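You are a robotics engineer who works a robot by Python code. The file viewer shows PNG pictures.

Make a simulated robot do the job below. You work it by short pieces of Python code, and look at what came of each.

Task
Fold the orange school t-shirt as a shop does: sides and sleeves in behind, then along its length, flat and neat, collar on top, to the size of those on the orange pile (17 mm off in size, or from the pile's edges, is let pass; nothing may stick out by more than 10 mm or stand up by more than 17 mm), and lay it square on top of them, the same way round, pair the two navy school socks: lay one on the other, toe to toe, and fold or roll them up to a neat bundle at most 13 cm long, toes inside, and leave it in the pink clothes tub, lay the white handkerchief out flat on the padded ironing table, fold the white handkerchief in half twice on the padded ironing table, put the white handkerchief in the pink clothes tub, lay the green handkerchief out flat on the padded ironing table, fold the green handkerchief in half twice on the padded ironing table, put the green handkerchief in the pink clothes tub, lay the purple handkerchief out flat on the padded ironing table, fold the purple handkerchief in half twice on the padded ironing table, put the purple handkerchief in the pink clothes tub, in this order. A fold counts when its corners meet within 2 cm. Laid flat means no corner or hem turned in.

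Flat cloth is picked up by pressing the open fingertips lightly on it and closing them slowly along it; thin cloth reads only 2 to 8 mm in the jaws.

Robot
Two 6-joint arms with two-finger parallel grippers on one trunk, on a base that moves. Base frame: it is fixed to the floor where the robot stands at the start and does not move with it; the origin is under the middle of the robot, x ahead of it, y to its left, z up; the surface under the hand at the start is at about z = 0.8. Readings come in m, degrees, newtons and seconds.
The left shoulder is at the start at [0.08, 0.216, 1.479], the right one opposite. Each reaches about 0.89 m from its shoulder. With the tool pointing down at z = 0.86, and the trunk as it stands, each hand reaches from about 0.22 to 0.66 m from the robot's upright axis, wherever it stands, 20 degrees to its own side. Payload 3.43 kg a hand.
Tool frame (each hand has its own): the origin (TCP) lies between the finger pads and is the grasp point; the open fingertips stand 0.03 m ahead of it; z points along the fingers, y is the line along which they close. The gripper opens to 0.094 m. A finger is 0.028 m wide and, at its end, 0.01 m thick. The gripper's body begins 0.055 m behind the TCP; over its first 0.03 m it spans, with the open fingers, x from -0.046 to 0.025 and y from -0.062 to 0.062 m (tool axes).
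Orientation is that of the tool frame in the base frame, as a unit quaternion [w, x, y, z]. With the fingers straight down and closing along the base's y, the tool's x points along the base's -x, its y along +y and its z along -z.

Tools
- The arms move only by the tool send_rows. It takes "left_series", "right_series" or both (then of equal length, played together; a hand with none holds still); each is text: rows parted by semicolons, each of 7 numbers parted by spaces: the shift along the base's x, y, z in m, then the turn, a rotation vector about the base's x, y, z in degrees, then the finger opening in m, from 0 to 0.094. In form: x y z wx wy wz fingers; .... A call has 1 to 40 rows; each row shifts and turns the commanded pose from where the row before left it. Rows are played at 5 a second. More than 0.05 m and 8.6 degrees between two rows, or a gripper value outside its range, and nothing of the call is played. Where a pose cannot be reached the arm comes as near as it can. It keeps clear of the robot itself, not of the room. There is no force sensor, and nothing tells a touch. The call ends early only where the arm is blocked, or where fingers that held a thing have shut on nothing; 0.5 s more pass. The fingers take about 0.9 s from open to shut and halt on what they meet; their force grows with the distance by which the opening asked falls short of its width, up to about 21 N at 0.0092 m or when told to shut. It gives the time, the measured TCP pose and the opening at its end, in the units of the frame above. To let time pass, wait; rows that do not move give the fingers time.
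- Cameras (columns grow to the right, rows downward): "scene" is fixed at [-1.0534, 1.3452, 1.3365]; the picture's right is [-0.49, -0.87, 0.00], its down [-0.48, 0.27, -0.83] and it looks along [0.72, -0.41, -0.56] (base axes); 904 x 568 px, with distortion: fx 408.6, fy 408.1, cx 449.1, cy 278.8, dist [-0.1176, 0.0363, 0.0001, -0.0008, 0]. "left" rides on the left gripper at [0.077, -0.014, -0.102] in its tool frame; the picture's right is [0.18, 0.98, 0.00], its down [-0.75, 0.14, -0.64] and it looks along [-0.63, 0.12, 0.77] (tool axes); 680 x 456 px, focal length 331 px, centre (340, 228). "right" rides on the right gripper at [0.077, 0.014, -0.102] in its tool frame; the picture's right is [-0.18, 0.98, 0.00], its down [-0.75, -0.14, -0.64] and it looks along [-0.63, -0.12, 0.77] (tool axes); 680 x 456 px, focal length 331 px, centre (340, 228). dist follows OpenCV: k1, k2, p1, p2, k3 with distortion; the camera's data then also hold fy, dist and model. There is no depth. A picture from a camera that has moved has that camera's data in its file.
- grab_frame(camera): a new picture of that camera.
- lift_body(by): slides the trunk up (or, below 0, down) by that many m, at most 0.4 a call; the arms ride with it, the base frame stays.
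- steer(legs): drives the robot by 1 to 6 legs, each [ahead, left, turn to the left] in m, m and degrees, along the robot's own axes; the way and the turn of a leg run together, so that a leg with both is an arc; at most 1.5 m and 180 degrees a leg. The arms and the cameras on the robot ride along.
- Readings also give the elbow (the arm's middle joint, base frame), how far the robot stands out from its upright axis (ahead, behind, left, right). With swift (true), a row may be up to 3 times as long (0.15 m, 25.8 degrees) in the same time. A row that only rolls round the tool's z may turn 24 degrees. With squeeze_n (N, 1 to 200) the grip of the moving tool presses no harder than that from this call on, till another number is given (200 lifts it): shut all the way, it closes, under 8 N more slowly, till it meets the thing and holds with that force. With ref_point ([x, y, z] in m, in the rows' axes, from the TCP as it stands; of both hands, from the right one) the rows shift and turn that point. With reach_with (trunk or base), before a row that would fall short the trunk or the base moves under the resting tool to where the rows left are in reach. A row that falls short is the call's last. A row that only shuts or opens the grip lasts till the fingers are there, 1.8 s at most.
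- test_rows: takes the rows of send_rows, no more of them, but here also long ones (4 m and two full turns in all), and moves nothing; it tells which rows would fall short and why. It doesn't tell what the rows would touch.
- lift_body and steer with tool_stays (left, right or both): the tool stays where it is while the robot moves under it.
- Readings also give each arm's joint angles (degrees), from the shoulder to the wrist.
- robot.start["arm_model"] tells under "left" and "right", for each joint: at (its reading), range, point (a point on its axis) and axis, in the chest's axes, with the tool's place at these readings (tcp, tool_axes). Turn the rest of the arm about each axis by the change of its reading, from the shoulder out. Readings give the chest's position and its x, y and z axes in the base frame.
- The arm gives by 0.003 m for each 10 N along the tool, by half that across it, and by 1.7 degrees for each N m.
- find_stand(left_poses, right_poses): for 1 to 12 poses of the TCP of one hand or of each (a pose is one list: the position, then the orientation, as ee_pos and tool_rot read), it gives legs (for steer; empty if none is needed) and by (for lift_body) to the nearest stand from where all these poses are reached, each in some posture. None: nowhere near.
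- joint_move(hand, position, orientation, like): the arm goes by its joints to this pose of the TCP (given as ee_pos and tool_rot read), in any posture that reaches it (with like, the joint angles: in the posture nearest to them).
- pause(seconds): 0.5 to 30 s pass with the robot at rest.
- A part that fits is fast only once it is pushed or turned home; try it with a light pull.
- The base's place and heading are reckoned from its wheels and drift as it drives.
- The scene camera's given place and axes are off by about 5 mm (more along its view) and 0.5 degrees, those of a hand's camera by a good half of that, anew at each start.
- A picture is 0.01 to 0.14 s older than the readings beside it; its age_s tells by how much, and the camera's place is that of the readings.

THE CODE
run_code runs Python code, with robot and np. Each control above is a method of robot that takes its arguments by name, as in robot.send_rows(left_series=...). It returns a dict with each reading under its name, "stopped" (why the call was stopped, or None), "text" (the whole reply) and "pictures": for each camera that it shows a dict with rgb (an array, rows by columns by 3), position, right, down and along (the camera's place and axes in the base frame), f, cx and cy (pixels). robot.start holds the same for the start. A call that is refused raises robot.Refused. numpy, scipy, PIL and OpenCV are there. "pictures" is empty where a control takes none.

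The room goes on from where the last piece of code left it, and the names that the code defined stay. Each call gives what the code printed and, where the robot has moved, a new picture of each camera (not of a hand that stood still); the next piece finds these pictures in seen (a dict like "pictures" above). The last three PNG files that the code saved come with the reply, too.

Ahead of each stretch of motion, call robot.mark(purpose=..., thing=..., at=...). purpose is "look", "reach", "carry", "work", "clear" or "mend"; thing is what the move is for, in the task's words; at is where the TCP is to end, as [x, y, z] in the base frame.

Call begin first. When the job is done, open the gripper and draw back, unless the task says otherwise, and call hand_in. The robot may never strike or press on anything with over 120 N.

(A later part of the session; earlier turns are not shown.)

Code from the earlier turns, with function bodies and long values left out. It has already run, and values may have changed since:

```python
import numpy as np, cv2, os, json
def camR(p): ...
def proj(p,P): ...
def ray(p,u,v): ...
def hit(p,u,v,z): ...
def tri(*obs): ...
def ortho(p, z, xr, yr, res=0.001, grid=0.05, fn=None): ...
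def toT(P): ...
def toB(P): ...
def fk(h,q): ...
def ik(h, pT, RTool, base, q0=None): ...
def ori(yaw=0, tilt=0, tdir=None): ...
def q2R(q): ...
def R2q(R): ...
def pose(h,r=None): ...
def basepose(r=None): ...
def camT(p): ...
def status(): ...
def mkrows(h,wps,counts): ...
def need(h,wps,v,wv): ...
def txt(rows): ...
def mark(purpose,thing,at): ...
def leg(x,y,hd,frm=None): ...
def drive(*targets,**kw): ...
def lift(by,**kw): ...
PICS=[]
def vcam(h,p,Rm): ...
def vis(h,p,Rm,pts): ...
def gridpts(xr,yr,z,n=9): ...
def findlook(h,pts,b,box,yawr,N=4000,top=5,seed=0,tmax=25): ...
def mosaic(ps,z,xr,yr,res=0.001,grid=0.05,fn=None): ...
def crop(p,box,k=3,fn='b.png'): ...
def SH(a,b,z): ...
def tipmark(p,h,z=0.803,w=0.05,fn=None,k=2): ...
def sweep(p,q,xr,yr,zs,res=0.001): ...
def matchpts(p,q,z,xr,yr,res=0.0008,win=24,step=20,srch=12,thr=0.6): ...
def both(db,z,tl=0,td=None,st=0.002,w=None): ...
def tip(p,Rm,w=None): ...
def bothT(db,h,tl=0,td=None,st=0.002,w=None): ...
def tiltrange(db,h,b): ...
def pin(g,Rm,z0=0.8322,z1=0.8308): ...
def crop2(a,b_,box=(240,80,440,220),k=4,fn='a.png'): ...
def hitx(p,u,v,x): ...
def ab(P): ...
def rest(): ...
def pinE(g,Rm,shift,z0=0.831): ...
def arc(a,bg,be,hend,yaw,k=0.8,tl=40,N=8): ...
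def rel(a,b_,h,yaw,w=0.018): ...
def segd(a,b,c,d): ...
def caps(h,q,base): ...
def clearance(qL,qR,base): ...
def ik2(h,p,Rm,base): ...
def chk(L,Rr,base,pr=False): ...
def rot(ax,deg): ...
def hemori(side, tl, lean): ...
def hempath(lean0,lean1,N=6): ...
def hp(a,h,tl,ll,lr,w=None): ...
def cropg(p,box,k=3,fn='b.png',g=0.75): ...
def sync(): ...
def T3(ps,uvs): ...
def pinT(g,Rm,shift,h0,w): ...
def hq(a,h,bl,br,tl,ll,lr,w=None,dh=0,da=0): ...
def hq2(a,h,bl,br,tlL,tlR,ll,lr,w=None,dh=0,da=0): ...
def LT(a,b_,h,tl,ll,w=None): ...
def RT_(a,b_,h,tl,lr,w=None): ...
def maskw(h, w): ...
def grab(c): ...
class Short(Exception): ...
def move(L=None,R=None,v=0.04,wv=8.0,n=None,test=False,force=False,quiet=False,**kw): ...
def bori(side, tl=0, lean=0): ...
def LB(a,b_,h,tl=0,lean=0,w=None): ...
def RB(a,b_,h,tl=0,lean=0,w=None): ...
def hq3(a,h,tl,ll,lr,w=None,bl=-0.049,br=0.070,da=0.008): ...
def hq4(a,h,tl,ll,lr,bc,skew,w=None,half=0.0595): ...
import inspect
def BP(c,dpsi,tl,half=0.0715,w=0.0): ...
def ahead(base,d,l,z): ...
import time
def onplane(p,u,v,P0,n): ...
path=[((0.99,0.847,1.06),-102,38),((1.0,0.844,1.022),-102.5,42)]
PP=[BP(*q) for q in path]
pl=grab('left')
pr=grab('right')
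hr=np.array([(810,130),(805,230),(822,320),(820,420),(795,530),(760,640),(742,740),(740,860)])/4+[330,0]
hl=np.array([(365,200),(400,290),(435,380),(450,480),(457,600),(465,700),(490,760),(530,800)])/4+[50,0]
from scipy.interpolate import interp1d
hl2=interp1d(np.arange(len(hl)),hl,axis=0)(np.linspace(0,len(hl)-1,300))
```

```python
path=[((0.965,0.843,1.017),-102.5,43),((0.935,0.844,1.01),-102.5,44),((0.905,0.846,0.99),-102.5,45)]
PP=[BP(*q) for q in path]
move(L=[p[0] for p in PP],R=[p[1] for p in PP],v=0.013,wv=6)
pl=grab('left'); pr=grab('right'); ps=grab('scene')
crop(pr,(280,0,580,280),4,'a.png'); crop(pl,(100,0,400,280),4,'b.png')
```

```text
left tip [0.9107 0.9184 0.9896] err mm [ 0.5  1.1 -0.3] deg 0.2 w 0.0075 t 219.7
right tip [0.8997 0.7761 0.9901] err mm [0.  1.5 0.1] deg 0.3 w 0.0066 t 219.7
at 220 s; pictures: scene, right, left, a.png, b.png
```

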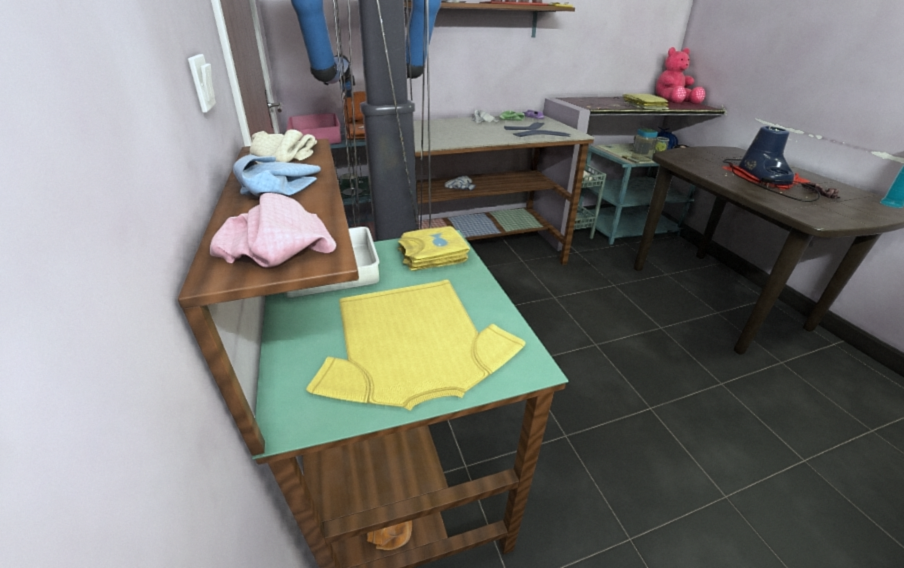

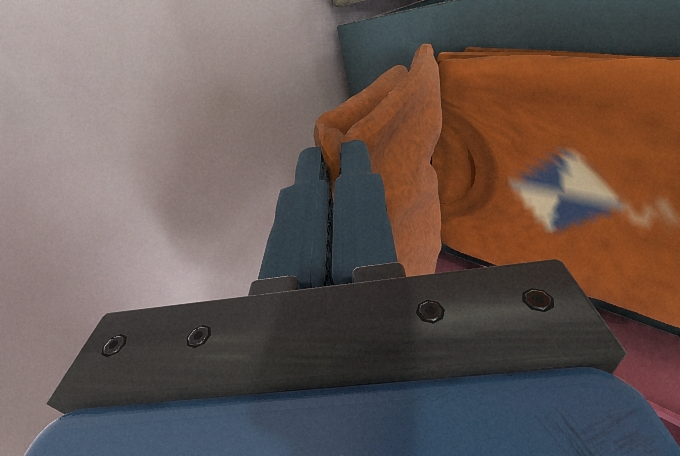

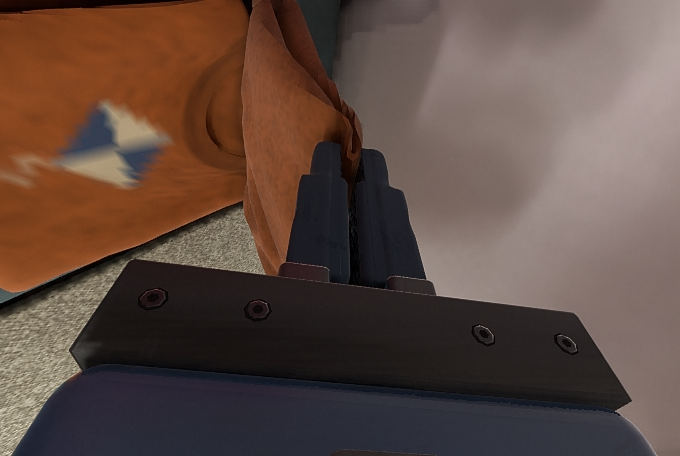

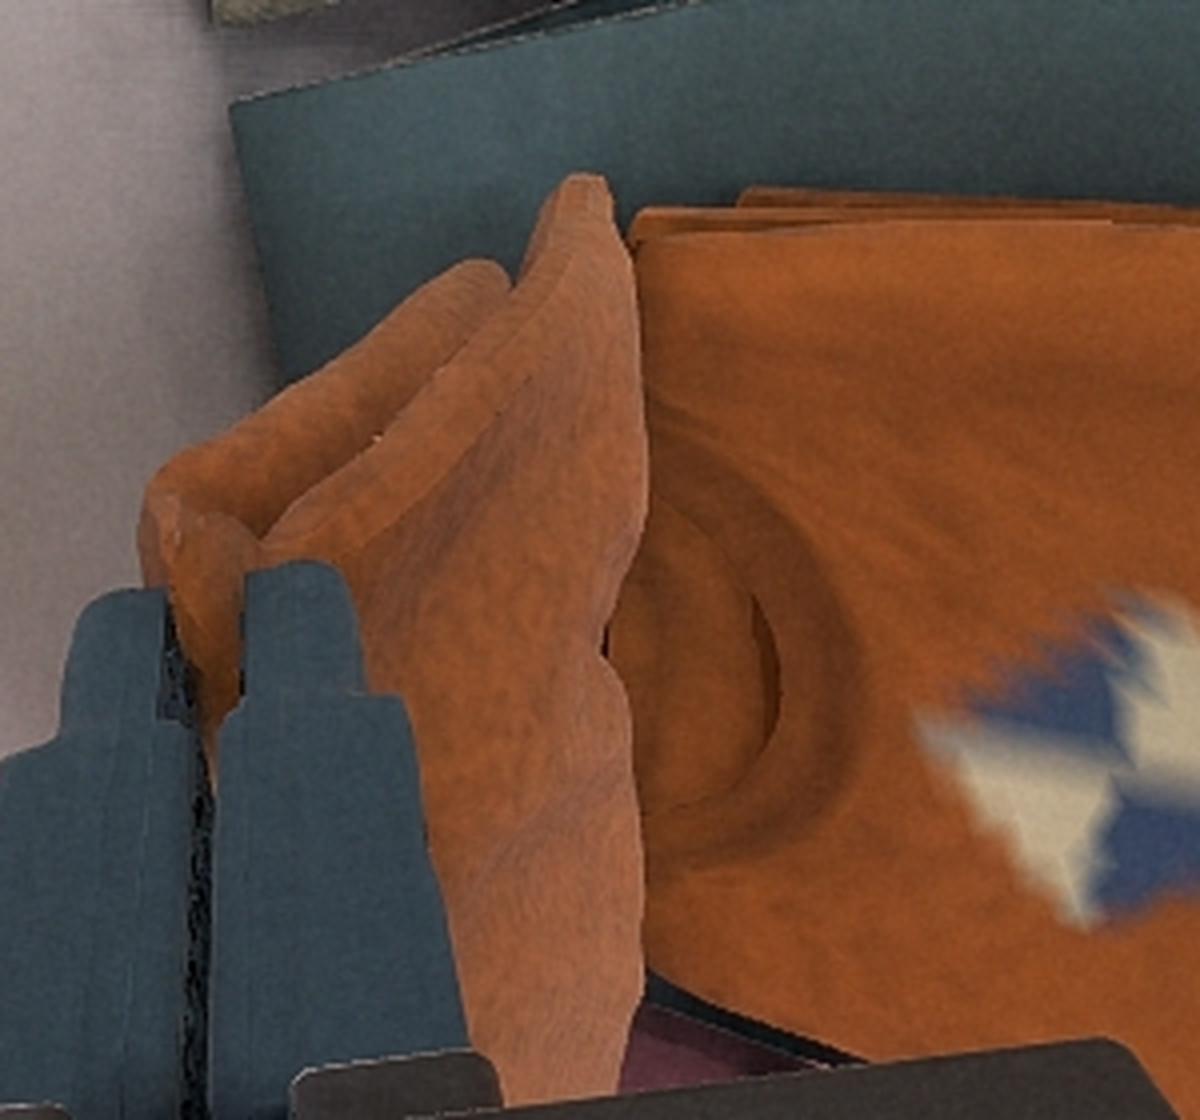

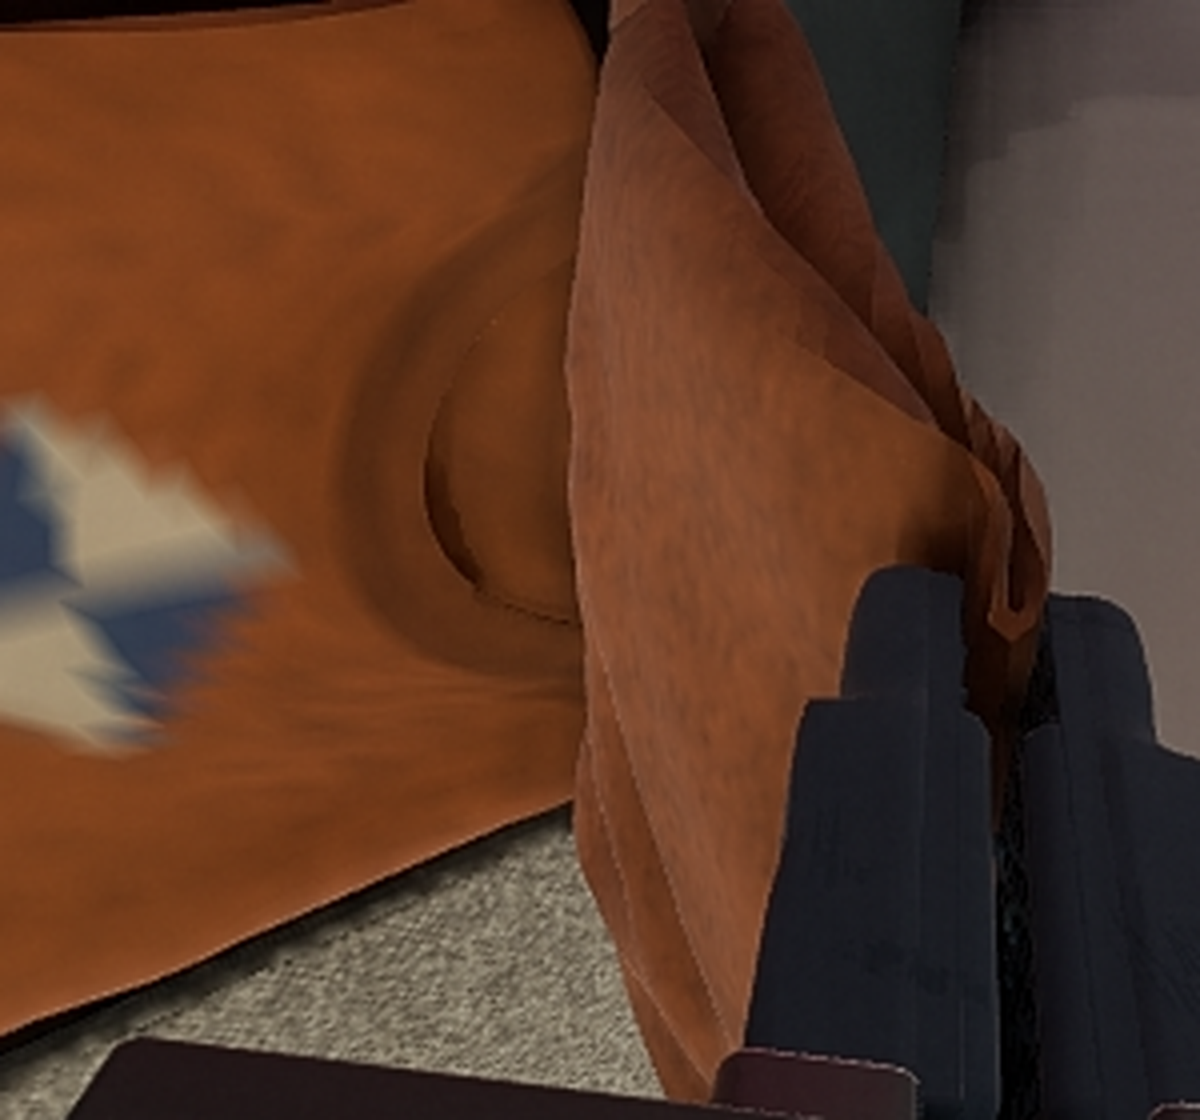

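```python
path=[((0.865,0.849,0.975),-102.5,46),((0.83,0.852,0.945),-102.5,48),((0.80,0.855,0.905),-102.3,50),((0.785,0.857,0.875),-102,52)]
PP=[BP(*q) for q in path]
move(L=[p[0] for p in PP],R=[p[1] for p in PP],v=0.017,wv=6)
pl=grab('left'); pr=grab('right'); ps=grab('scene')
mosaic([pl],0.85,(0.68,1.06),(0.68,1.04),res=0.0005,fn='b.png'); mosaic([pr],0.85,(0.68,1.06),(0.68,1.04),res=0.0005,fn='c.png');
```

```text
left tip [0.7903 0.9301 0.8745] err mm [ 0.8  1.8 -0.4] deg 0.4 w 0.0075 t 223.4
right tip [0.7805 0.7869 0.8751] err mm [0.1 1.3 0.1] deg 0.1 w 0.0064 t 223.4
at 223 s; pictures: scene, right, left, b.png, c.png
```

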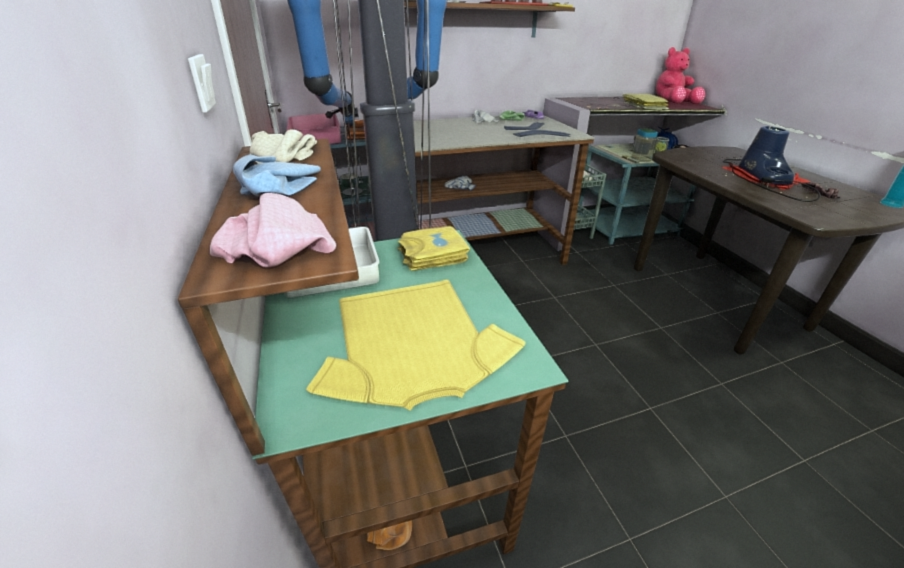

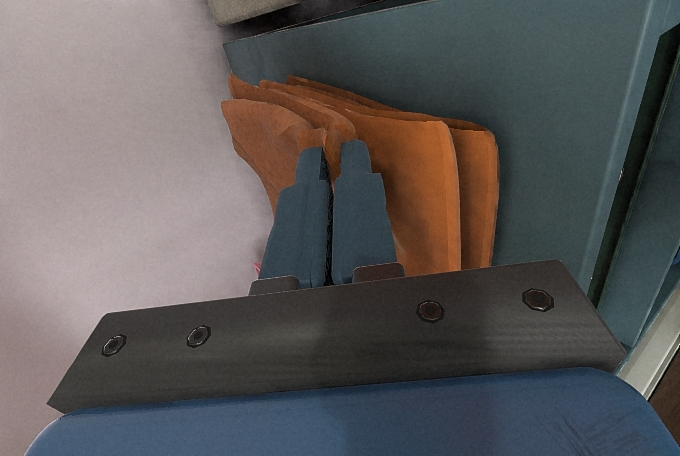

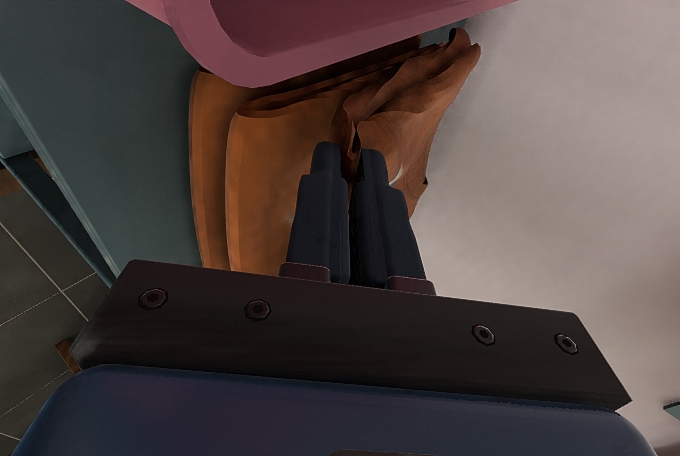

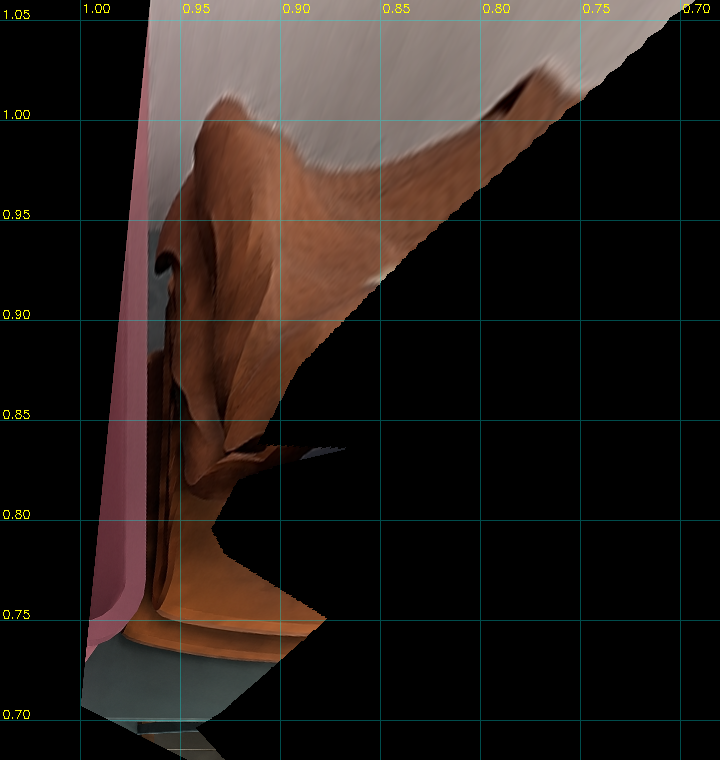

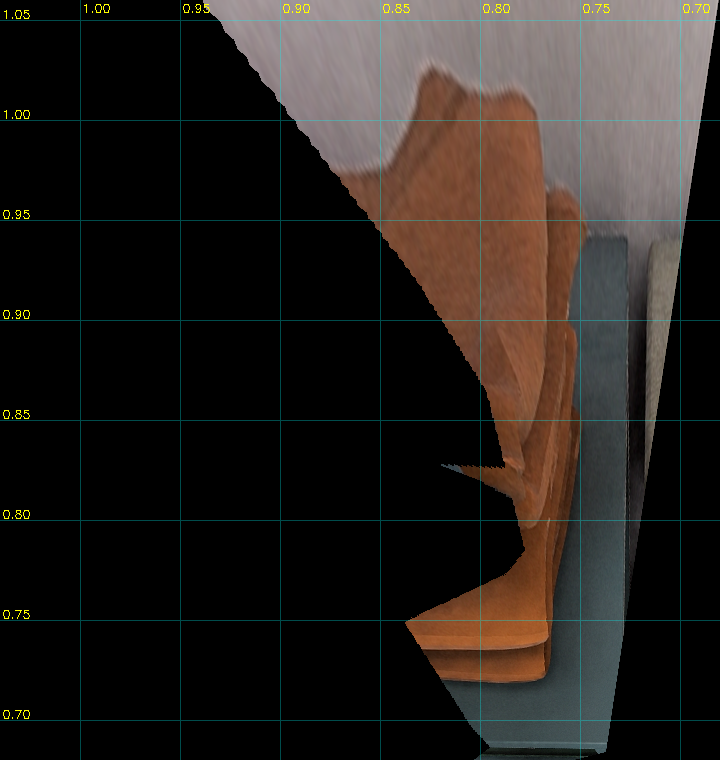

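```python
crop(pr,(200,50,420,250),5,'a.png'); crop(pl,(300,10,520,230),5,'b.png')
print(tri((pr,234,149),(pl,427,183)))
```

```text
(array([0.9761, 0.8106, 0.8627]), [array([ 0.5, -0.2]), array([0.4, 0.2])])
at 223 s; pictures: a.png, b.png
```

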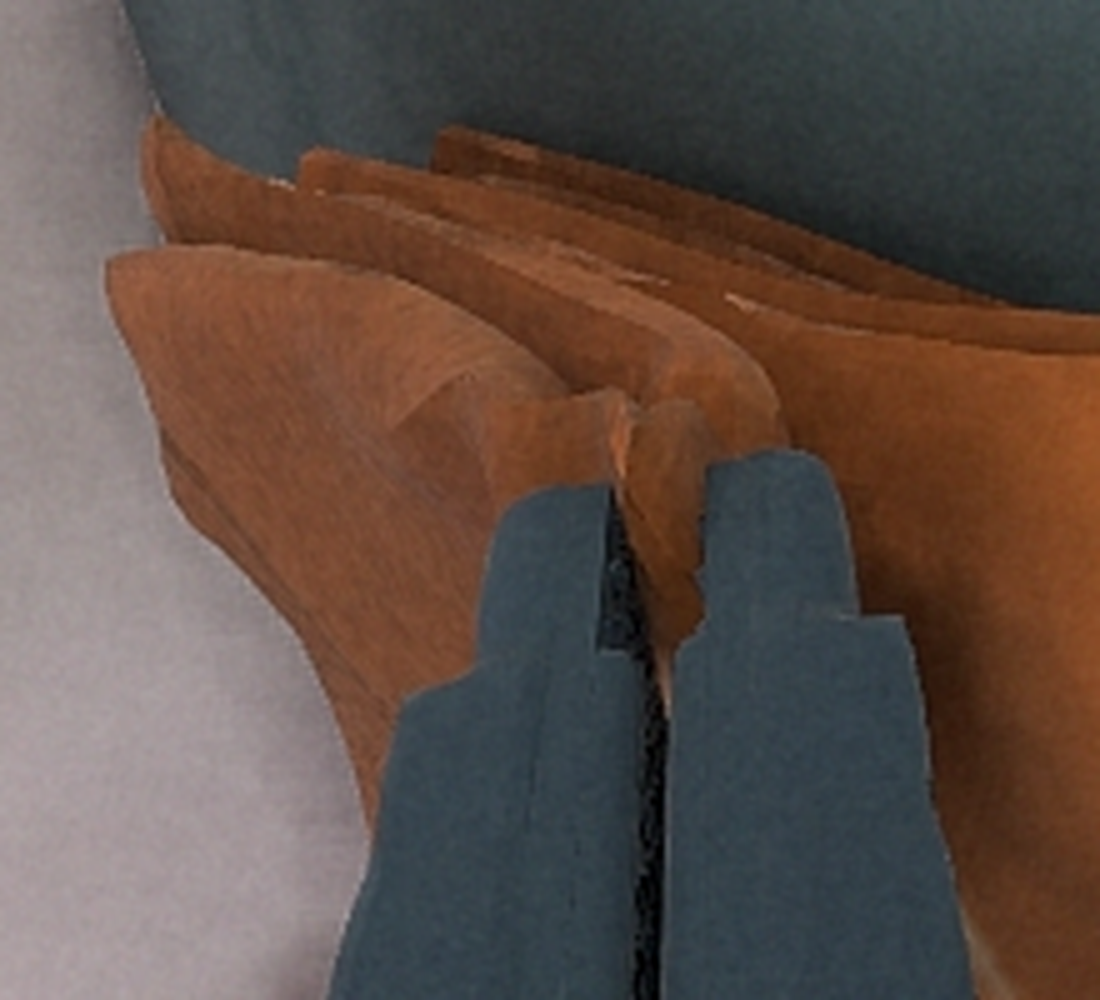

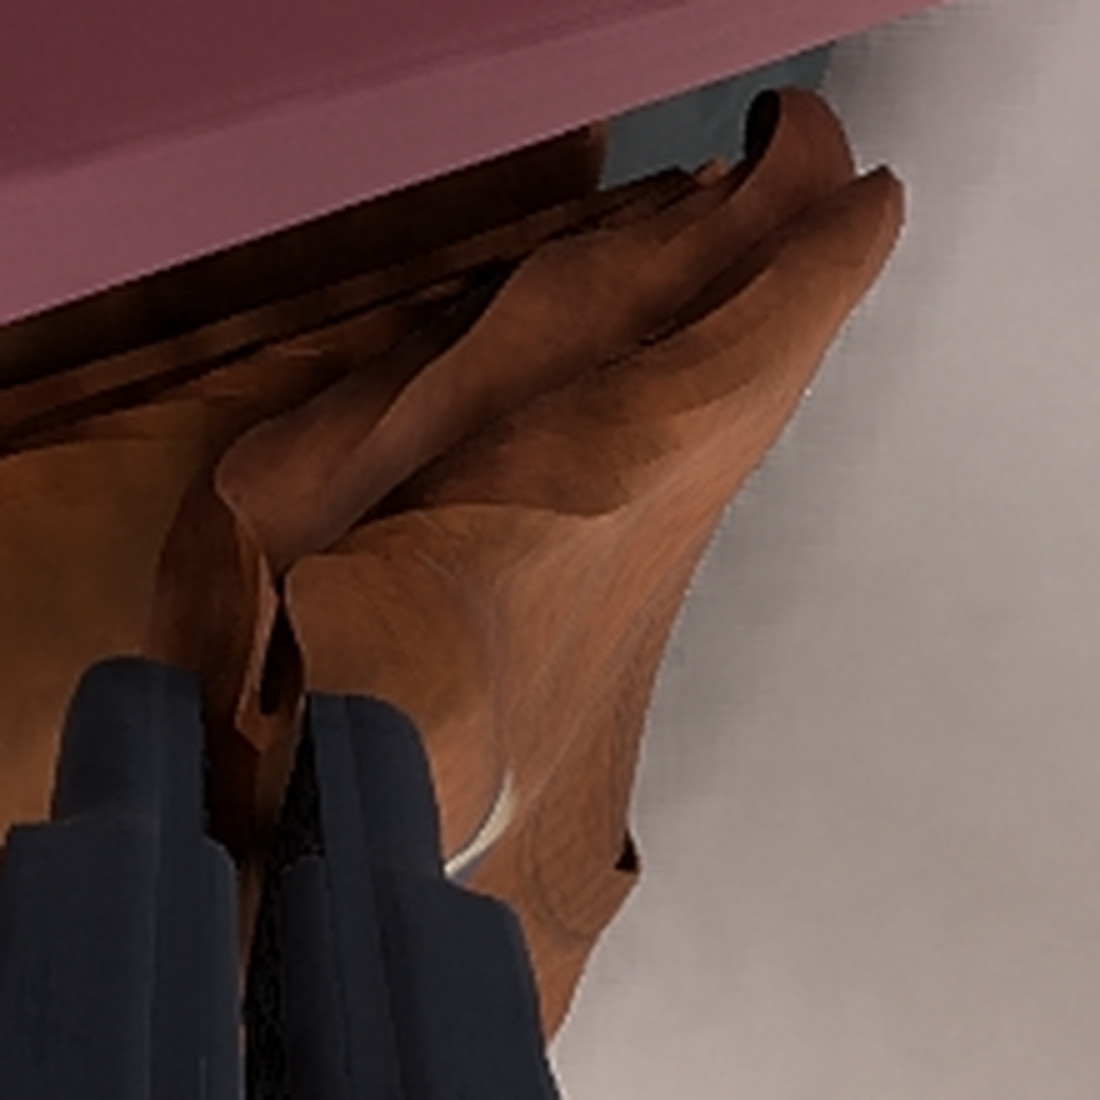

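```python
Pf=BP((0.771,0.858,0.854),-101.6,55)
move(L=[Pf[0]],R=[Pf[1]],n=[3])
mark('clear','orange school t-shirt',(0.70,0.86,1.0))
def back(P,d,w): return (P[0]-d*P[1][:,2],P[1],w)
move(L=[back(Pf[0],0.004,0.02),back(Pf[0],0.045,0.02)],R=[back(Pf[1],0.004,0.02),back(Pf[1],0.045,0.02)],n=[2,4])
pl=grab('left'); pr=grab('right'); ps=grab('scene')
```

```text
left tip [0.7752 0.9304 0.8547] err mm [0.1 1.1 0.8] deg 0.3 w 0.0077 t 224.5
right tip [0.7671 0.7881 0.8542] err mm [0.3 1.5 0.3] deg 0.2 w 0.0066 t 224.5
left tip [0.7389 0.9366 0.88  ] err mm [0.3 1.2 0.3] deg 0.3 w 0.0195 t 226.3
right tip [0.7302 0.7926 0.8804] err mm [-0.   1.6  0.7] deg 0.2 w 0.0205 t 226.3
at 226 s; pictures: scene, right, left
```

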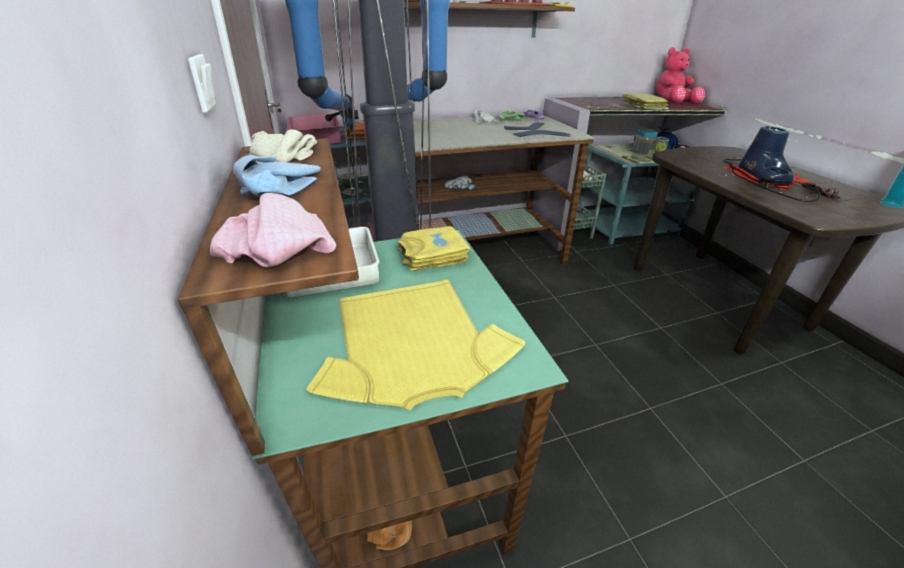

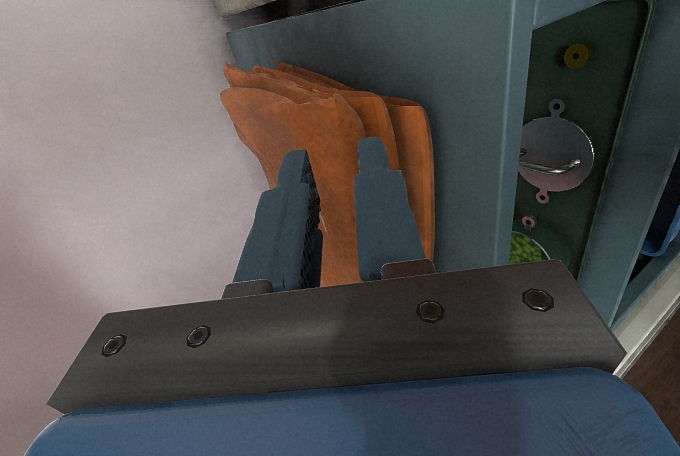

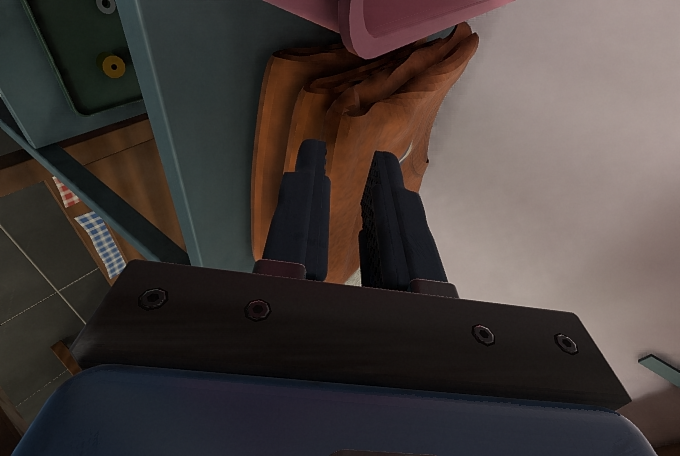

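```python
bb=(0.2224,0.8639,0.3,1.4988)
for X,z,tl in ((0.70,1.0,0),(0.70,1.0,10),(0.72,1.0,5),(0.68,1.0,10),(0.70,0.98,8)):
    l=tip((X,0.95,z),ori(-90,tl,0),0.034); r_=tip((X,0.75,z),ori(90,tl,0),0.034)
    print(X,z,tl,chk([l],[r_],bb,pr=True), move(L=[l],R=[r_],test=True))
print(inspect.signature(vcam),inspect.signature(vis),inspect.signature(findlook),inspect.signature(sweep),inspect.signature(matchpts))
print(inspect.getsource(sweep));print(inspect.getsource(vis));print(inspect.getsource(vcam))
```

```text
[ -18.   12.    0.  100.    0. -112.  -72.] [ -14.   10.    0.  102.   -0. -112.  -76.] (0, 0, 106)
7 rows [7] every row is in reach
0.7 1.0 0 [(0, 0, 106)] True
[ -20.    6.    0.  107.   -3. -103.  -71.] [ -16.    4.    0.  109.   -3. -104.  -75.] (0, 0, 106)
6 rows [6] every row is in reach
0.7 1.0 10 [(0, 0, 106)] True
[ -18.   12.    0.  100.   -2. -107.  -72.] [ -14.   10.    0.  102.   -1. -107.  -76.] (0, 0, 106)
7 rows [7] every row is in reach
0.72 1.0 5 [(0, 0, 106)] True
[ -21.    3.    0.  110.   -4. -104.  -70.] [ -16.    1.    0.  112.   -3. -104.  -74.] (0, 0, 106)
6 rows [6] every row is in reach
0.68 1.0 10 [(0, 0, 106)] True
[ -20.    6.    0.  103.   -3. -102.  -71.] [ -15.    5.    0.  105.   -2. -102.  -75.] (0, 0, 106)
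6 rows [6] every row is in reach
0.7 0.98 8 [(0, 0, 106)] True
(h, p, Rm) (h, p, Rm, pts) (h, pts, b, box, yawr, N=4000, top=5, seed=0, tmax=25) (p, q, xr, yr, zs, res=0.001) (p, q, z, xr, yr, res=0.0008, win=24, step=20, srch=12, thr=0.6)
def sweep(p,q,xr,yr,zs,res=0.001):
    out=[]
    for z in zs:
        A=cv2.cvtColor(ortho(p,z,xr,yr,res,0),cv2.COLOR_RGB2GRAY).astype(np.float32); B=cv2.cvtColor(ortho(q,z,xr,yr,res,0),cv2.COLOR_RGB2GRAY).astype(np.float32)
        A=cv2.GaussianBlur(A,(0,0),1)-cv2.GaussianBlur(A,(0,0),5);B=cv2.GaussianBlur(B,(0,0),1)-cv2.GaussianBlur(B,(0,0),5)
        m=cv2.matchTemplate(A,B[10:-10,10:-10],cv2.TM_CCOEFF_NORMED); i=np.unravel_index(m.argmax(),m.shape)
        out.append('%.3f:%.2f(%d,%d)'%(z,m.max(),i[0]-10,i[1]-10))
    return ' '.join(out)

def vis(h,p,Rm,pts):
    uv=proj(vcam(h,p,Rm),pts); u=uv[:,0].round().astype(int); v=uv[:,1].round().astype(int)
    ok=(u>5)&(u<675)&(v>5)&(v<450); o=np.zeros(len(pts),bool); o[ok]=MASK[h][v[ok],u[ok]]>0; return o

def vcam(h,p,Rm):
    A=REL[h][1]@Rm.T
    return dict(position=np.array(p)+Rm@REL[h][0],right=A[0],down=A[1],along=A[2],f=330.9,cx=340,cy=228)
at 226 s; pictures: scene
```

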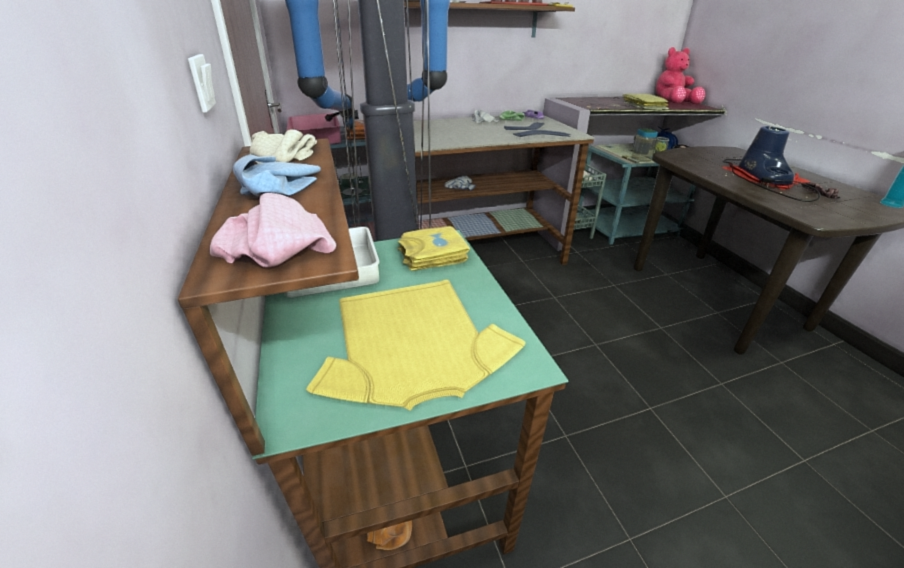

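```python
pts=np.array([(x,y,0.855) for x in np.linspace(0.745,0.99,8) for y in np.linspace(0.75,0.96,8)])
best=[]
for X in (0.70,0.72):
  for tl in (0,5,10):
    for Y in (0.93,0.95,0.98):
        l=tip((X,Y,1.01),ori(-90,tl,0),0.034); r_=tip((X,1.71-Y,1.01),ori(90,tl,0),0.034)
        best.append((vis('left',l[0],l[1],pts).mean()+vis('right',r_[0],r_[1],pts).mean(),X,tl,Y))
best.sort(reverse=True); print(best[:6])
_,X,tl,Y=best[0]
l=tip((X,Y,1.01),ori(-90,tl,0),0.034); r_=tip((X,1.71-Y,1.01),ori(90,tl,0),0.034)
l1=tip((0.715,0.937,0.93),ori(-90,42,0),0.024); r1=tip((0.71,0.785,0.93),ori(90,42,0),0.024)
move(L=[l1,l],R=[r1,r_],v=0.03)
pl=grab('left'); pr=grab('right'); PILE=(pl,pr)
mosaic([pl],0.858,(0.70,1.03),(0.70,1.02),res=0.0004,fn='b.png'); mosaic([pr],0.858,(0.70,1.03),(0.70,1.02),res=0.0004,fn='c.png');
```

```text
[(np.float64(1.640625), 0.72, 10, 0.93), (np.float64(1.625), 0.72, 5, 0.93), (np.float64(1.625), 0.7, 10, 0.93), (np.float64(1.59375), 0.72, 10, 0.95), (np.float64(1.578125), 0.7, 5, 0.93), (np.float64(1.5625), 0.72, 5, 0.95)]
left tip [0.7203 0.931  1.0098] err mm [ 0.3  1.  -0.2] deg 0.2 w 0.0346 t 228.4
right tip [0.7203 0.7805 1.0102] err mm [0.2 0.5 0.2] deg 0.3 w 0.0342 t 228.4
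at 228 s; pictures: scene, right, left, b.png, c.png
```

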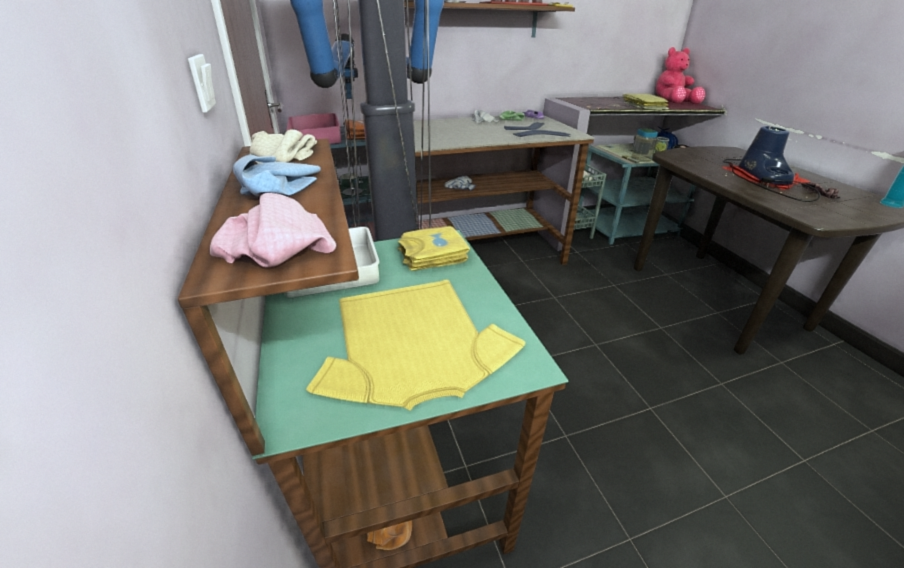

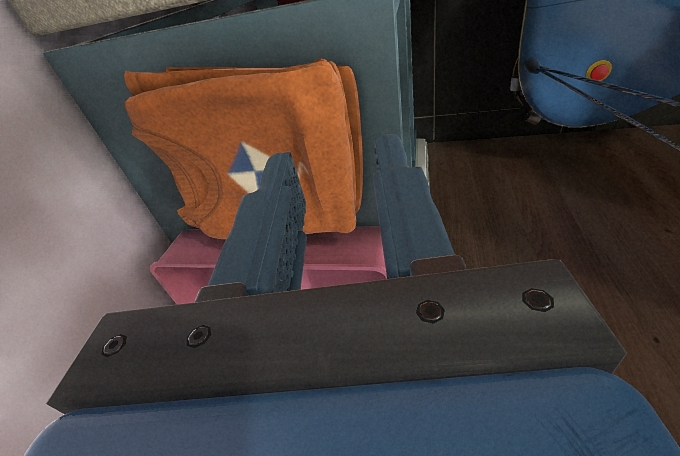

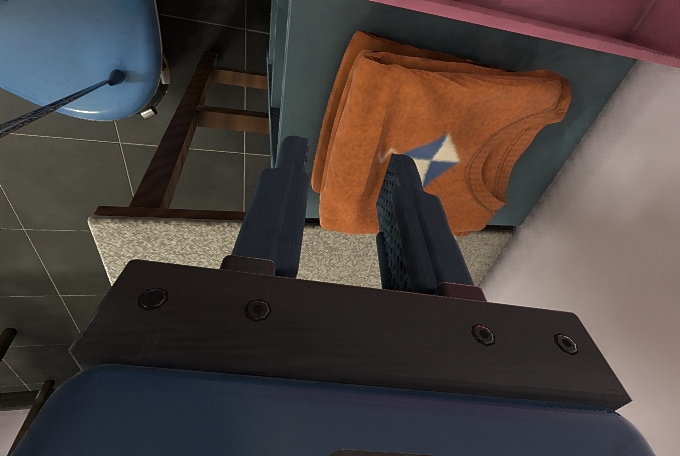

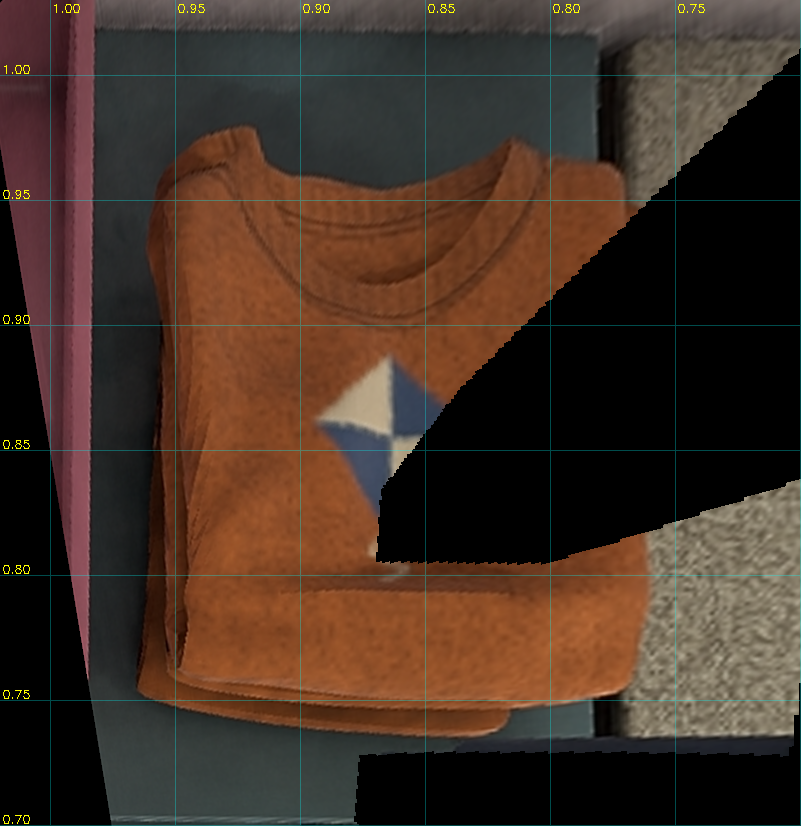

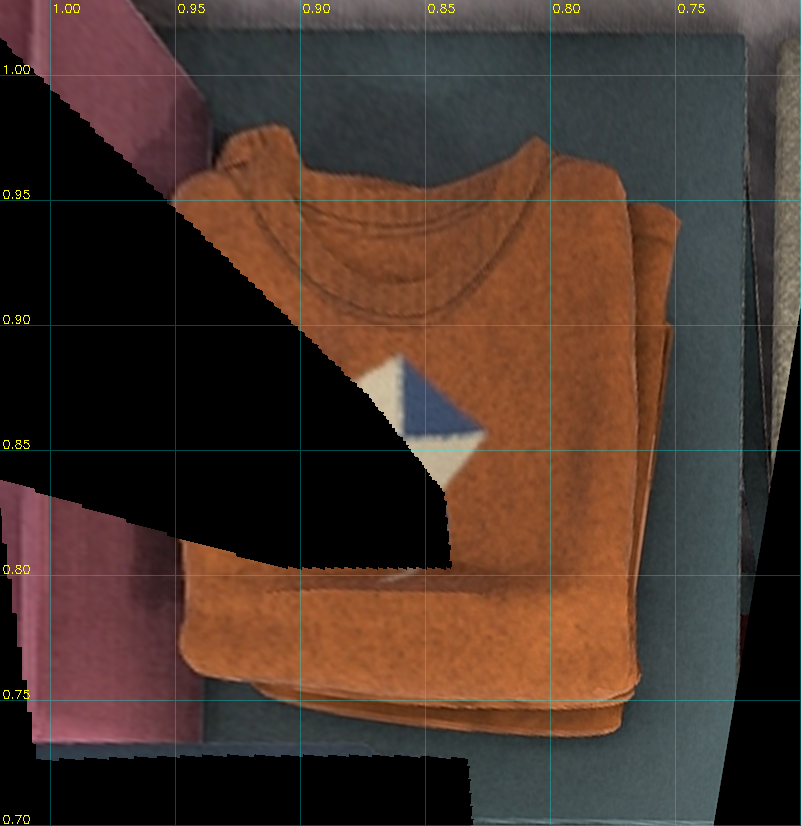

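```python
def hmap(p,q,xr,yr,zs,res=0.001,win=13,s1=0.8,s2=4):
    sc=[]
    xs=np.arange(xr[1],xr[0],-res); ys=np.arange(yr[1],yr[0],-res)
    for z in zs:
        A=mosaic([p],z,xr,yr,res,0); B=mosaic([q],z,xr,yr,res,0)
        ok=(A.sum(-1)>0)&(B.sum(-1)>0); ok=cv2.erode(ok.astype(np.uint8),np.ones((7,7)))>0
        def f(I):
            g=np.log(cv2.cvtColor(I,cv2.COLOR_RGB2GRAY).astype(np.float32)+5); g=cv2.GaussianBlur(g,(0,0),s1)-cv2.GaussianBlur(g,(0,0),s2); return np.clip(g,-0.06,0.06)
        a,b=f(A),f(B); bx=lambda x: cv2.GaussianBlur(x,(0,0),win/2.5)
        n=bx(a*b)/np.sqrt(bx(a*a)*bx(b*b)+1e-12); n[~ok]=-1; sc.append(n)
    sc=np.array(sc); return xs,ys,np.array(zs)[sc.argmax(0)],sc.max(0)
xs,ys,H,S=hmap(pl,pr,(0.73,1.0),(0.74,0.98),np.arange(0.83,0.892,0.001))
print('      '+' '.join('%4d'%(y*1000) for y in ys[20:-15:12]))
for i in range(15,len(xs)-15,10):
    print('%.3f'%xs[i],' '.join(('%4d'%(H[i,j]*1000-833) if S[i,j]>0.45 else '   .') for j in range(20,len(ys)-15,12)))
crop(pr,(110,40,380,250),4,'a.png'); crop(pl,(300,20,590,250),4,'b.png')
```

```text
960  948  936  923  911  899  887  875  863  851  839  827  815  803  791  779  767  755
0.985    .    .   14   15   12   11    3    3    2   47   47   46   46   17    .    .    .   55
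0.975    .    .    .    1    1   12    6    5    4   12   13   54    5    5    .    .    .    .
0.965    .    .   20    .    0   13   11   10   11   13   14   59    4    5    .   28    .    .
0.955    .   24   22   21   19    .   11   11   11   13   15    .   25   25   26   26    .    .
0.945    .    .   -1   21   19    .   11   11   12   14   16   24   25   25   27   27    .    .
0.935    .    .    .    .   20   18   16   19   12    .    .   24   25   25    .    .    .    .
0.925    .    .    .    .   20   19   17   18   18   19   21   24   25    .    .    .    .    .
0.915    .    .    .    .    .   19   19   19   19   20   21   23   25    .    .    .    .    .
0.905    .    .    .    .    .    .   21   21   20   20   22   23   40    .    .    .    .    .
0.895    .    .    .    .    .    .    .   24   21   21   22    .    .    .    .    .    .    .
0.885    .    .    .    .    .    .    .    .   21   21   22    .    .    .    .    .    .    .
0.875    .    .    .    .    .    .    .    .   21   21    .    .    .    .    .    .    .    .
0.865    .    .    .    .    .    .    .    .    .   45    .    .    .    .    .    .    .    .
0.855    .    .    .    .    .    .    .    .    .    .    .    .    .    .    .    .    .    .
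0.845    .    .    .    .    .    .    .    .    .    .    .    .    .    .    .    .    .    .
0.835    .    .    .    .    .    .    .    .    .    .    .    .    .    .    .    .    .    .
0.825    .    .    .    .    .    .    .    .    .    .    .    .    .    .    .    .    .    .
0.815    .    .    .    .    .    .    .    .    .    .    .    .    .    .    .    .    .    .
0.805   11    .   28    .    .    .    .    .    .    0    .    .    .    .    .    .    .    .
0.795    .   52   27    .    .    .    .    3   13    5   20    .    .   -2    .   -3    .    .
0.785   11   27   27   28   29   30   30   31   30   31   31   32   34   35   35   11    .    .
0.775   11   28   28   28   28   29   30   30   29   29   29   31   32   45   32    .    9    .
0.765    .    .    5   28   27   28   29   26   27   -3   -3    7    0   28   27   27    .    .
0.755    .    .    .   17   22   27   31   -3   -3    3   -3    9   13    9    2   13    .    .
at 228 s; pictures: a.png, b.png
```

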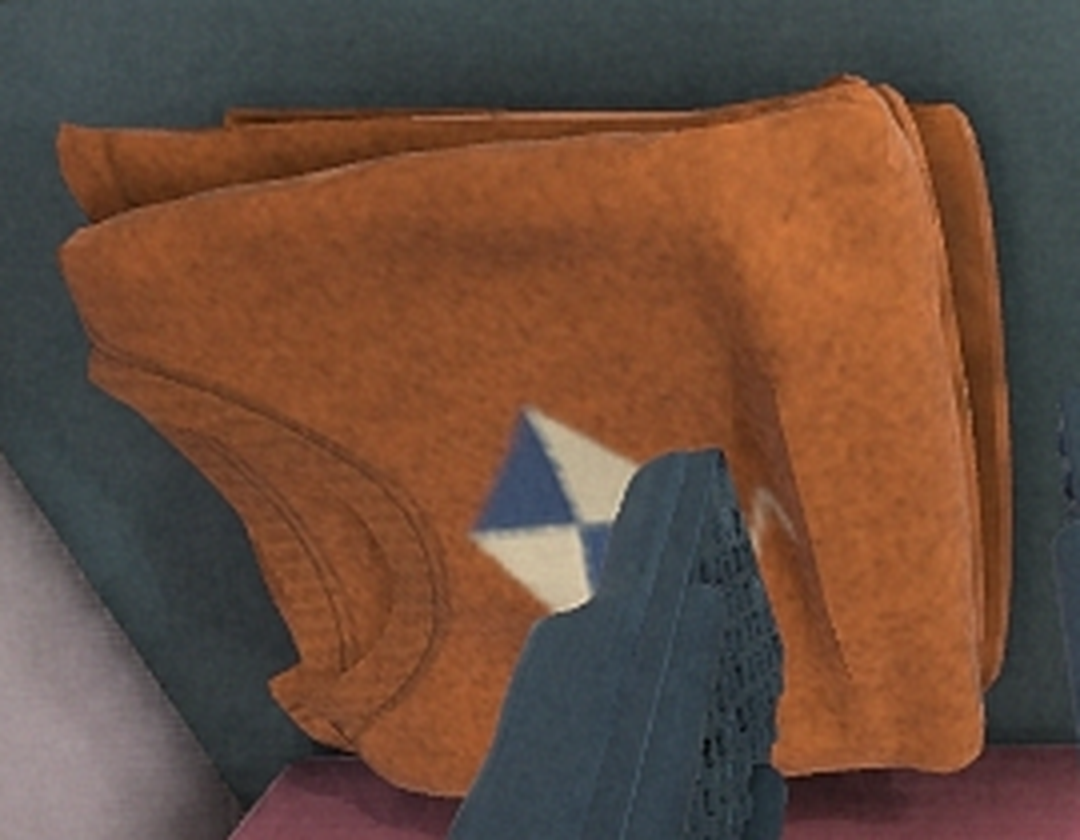

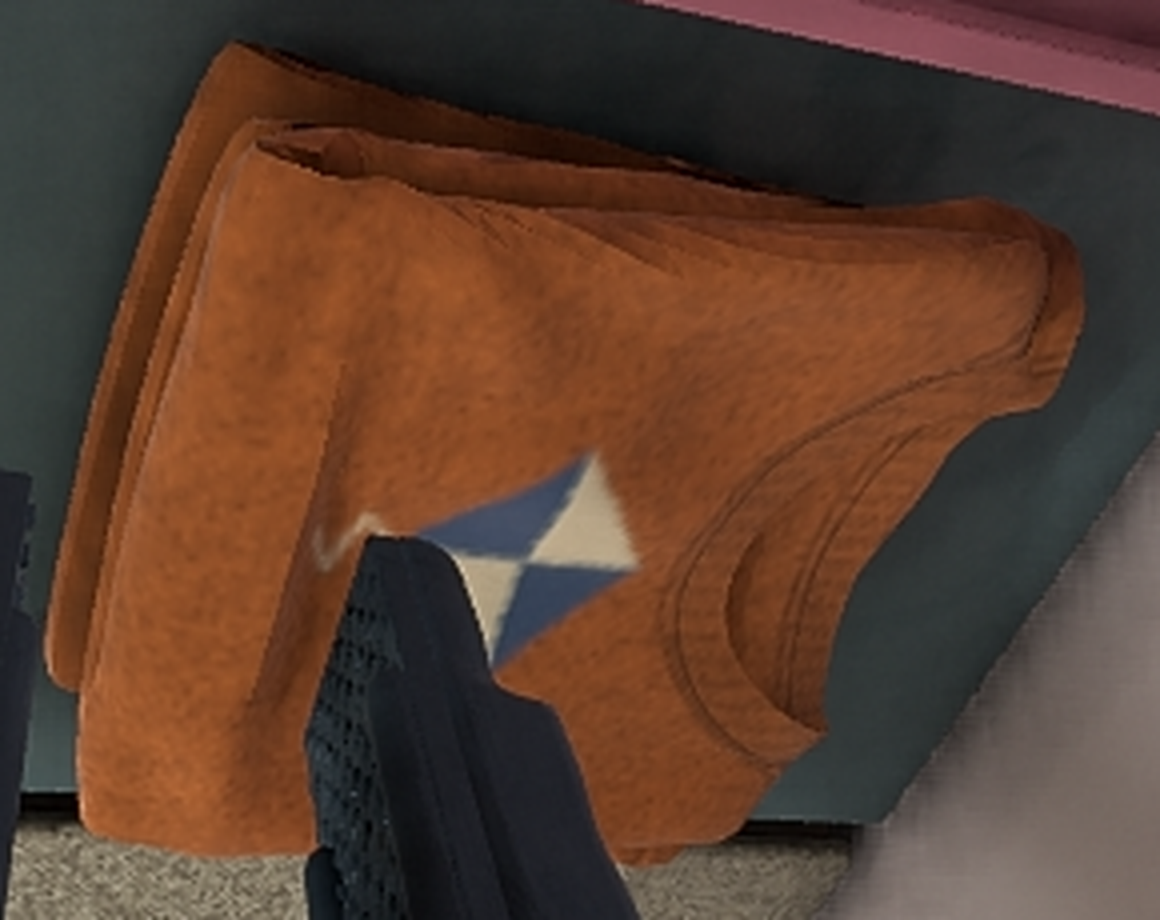

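```python
R2=[p for p in PICS if p['name']=='right'][-2]; L2=[p for p in PICS if p['name']=='left'][-2]
crop(R2,(210,45,390,175),7,'a.png'); crop(pr,(110,50,230,140),10,'b.png'); crop(L2,(320,10,500,140),7,'c.png')
```

```text
at 228 s; pictures: a.png, b.png, c.png
```

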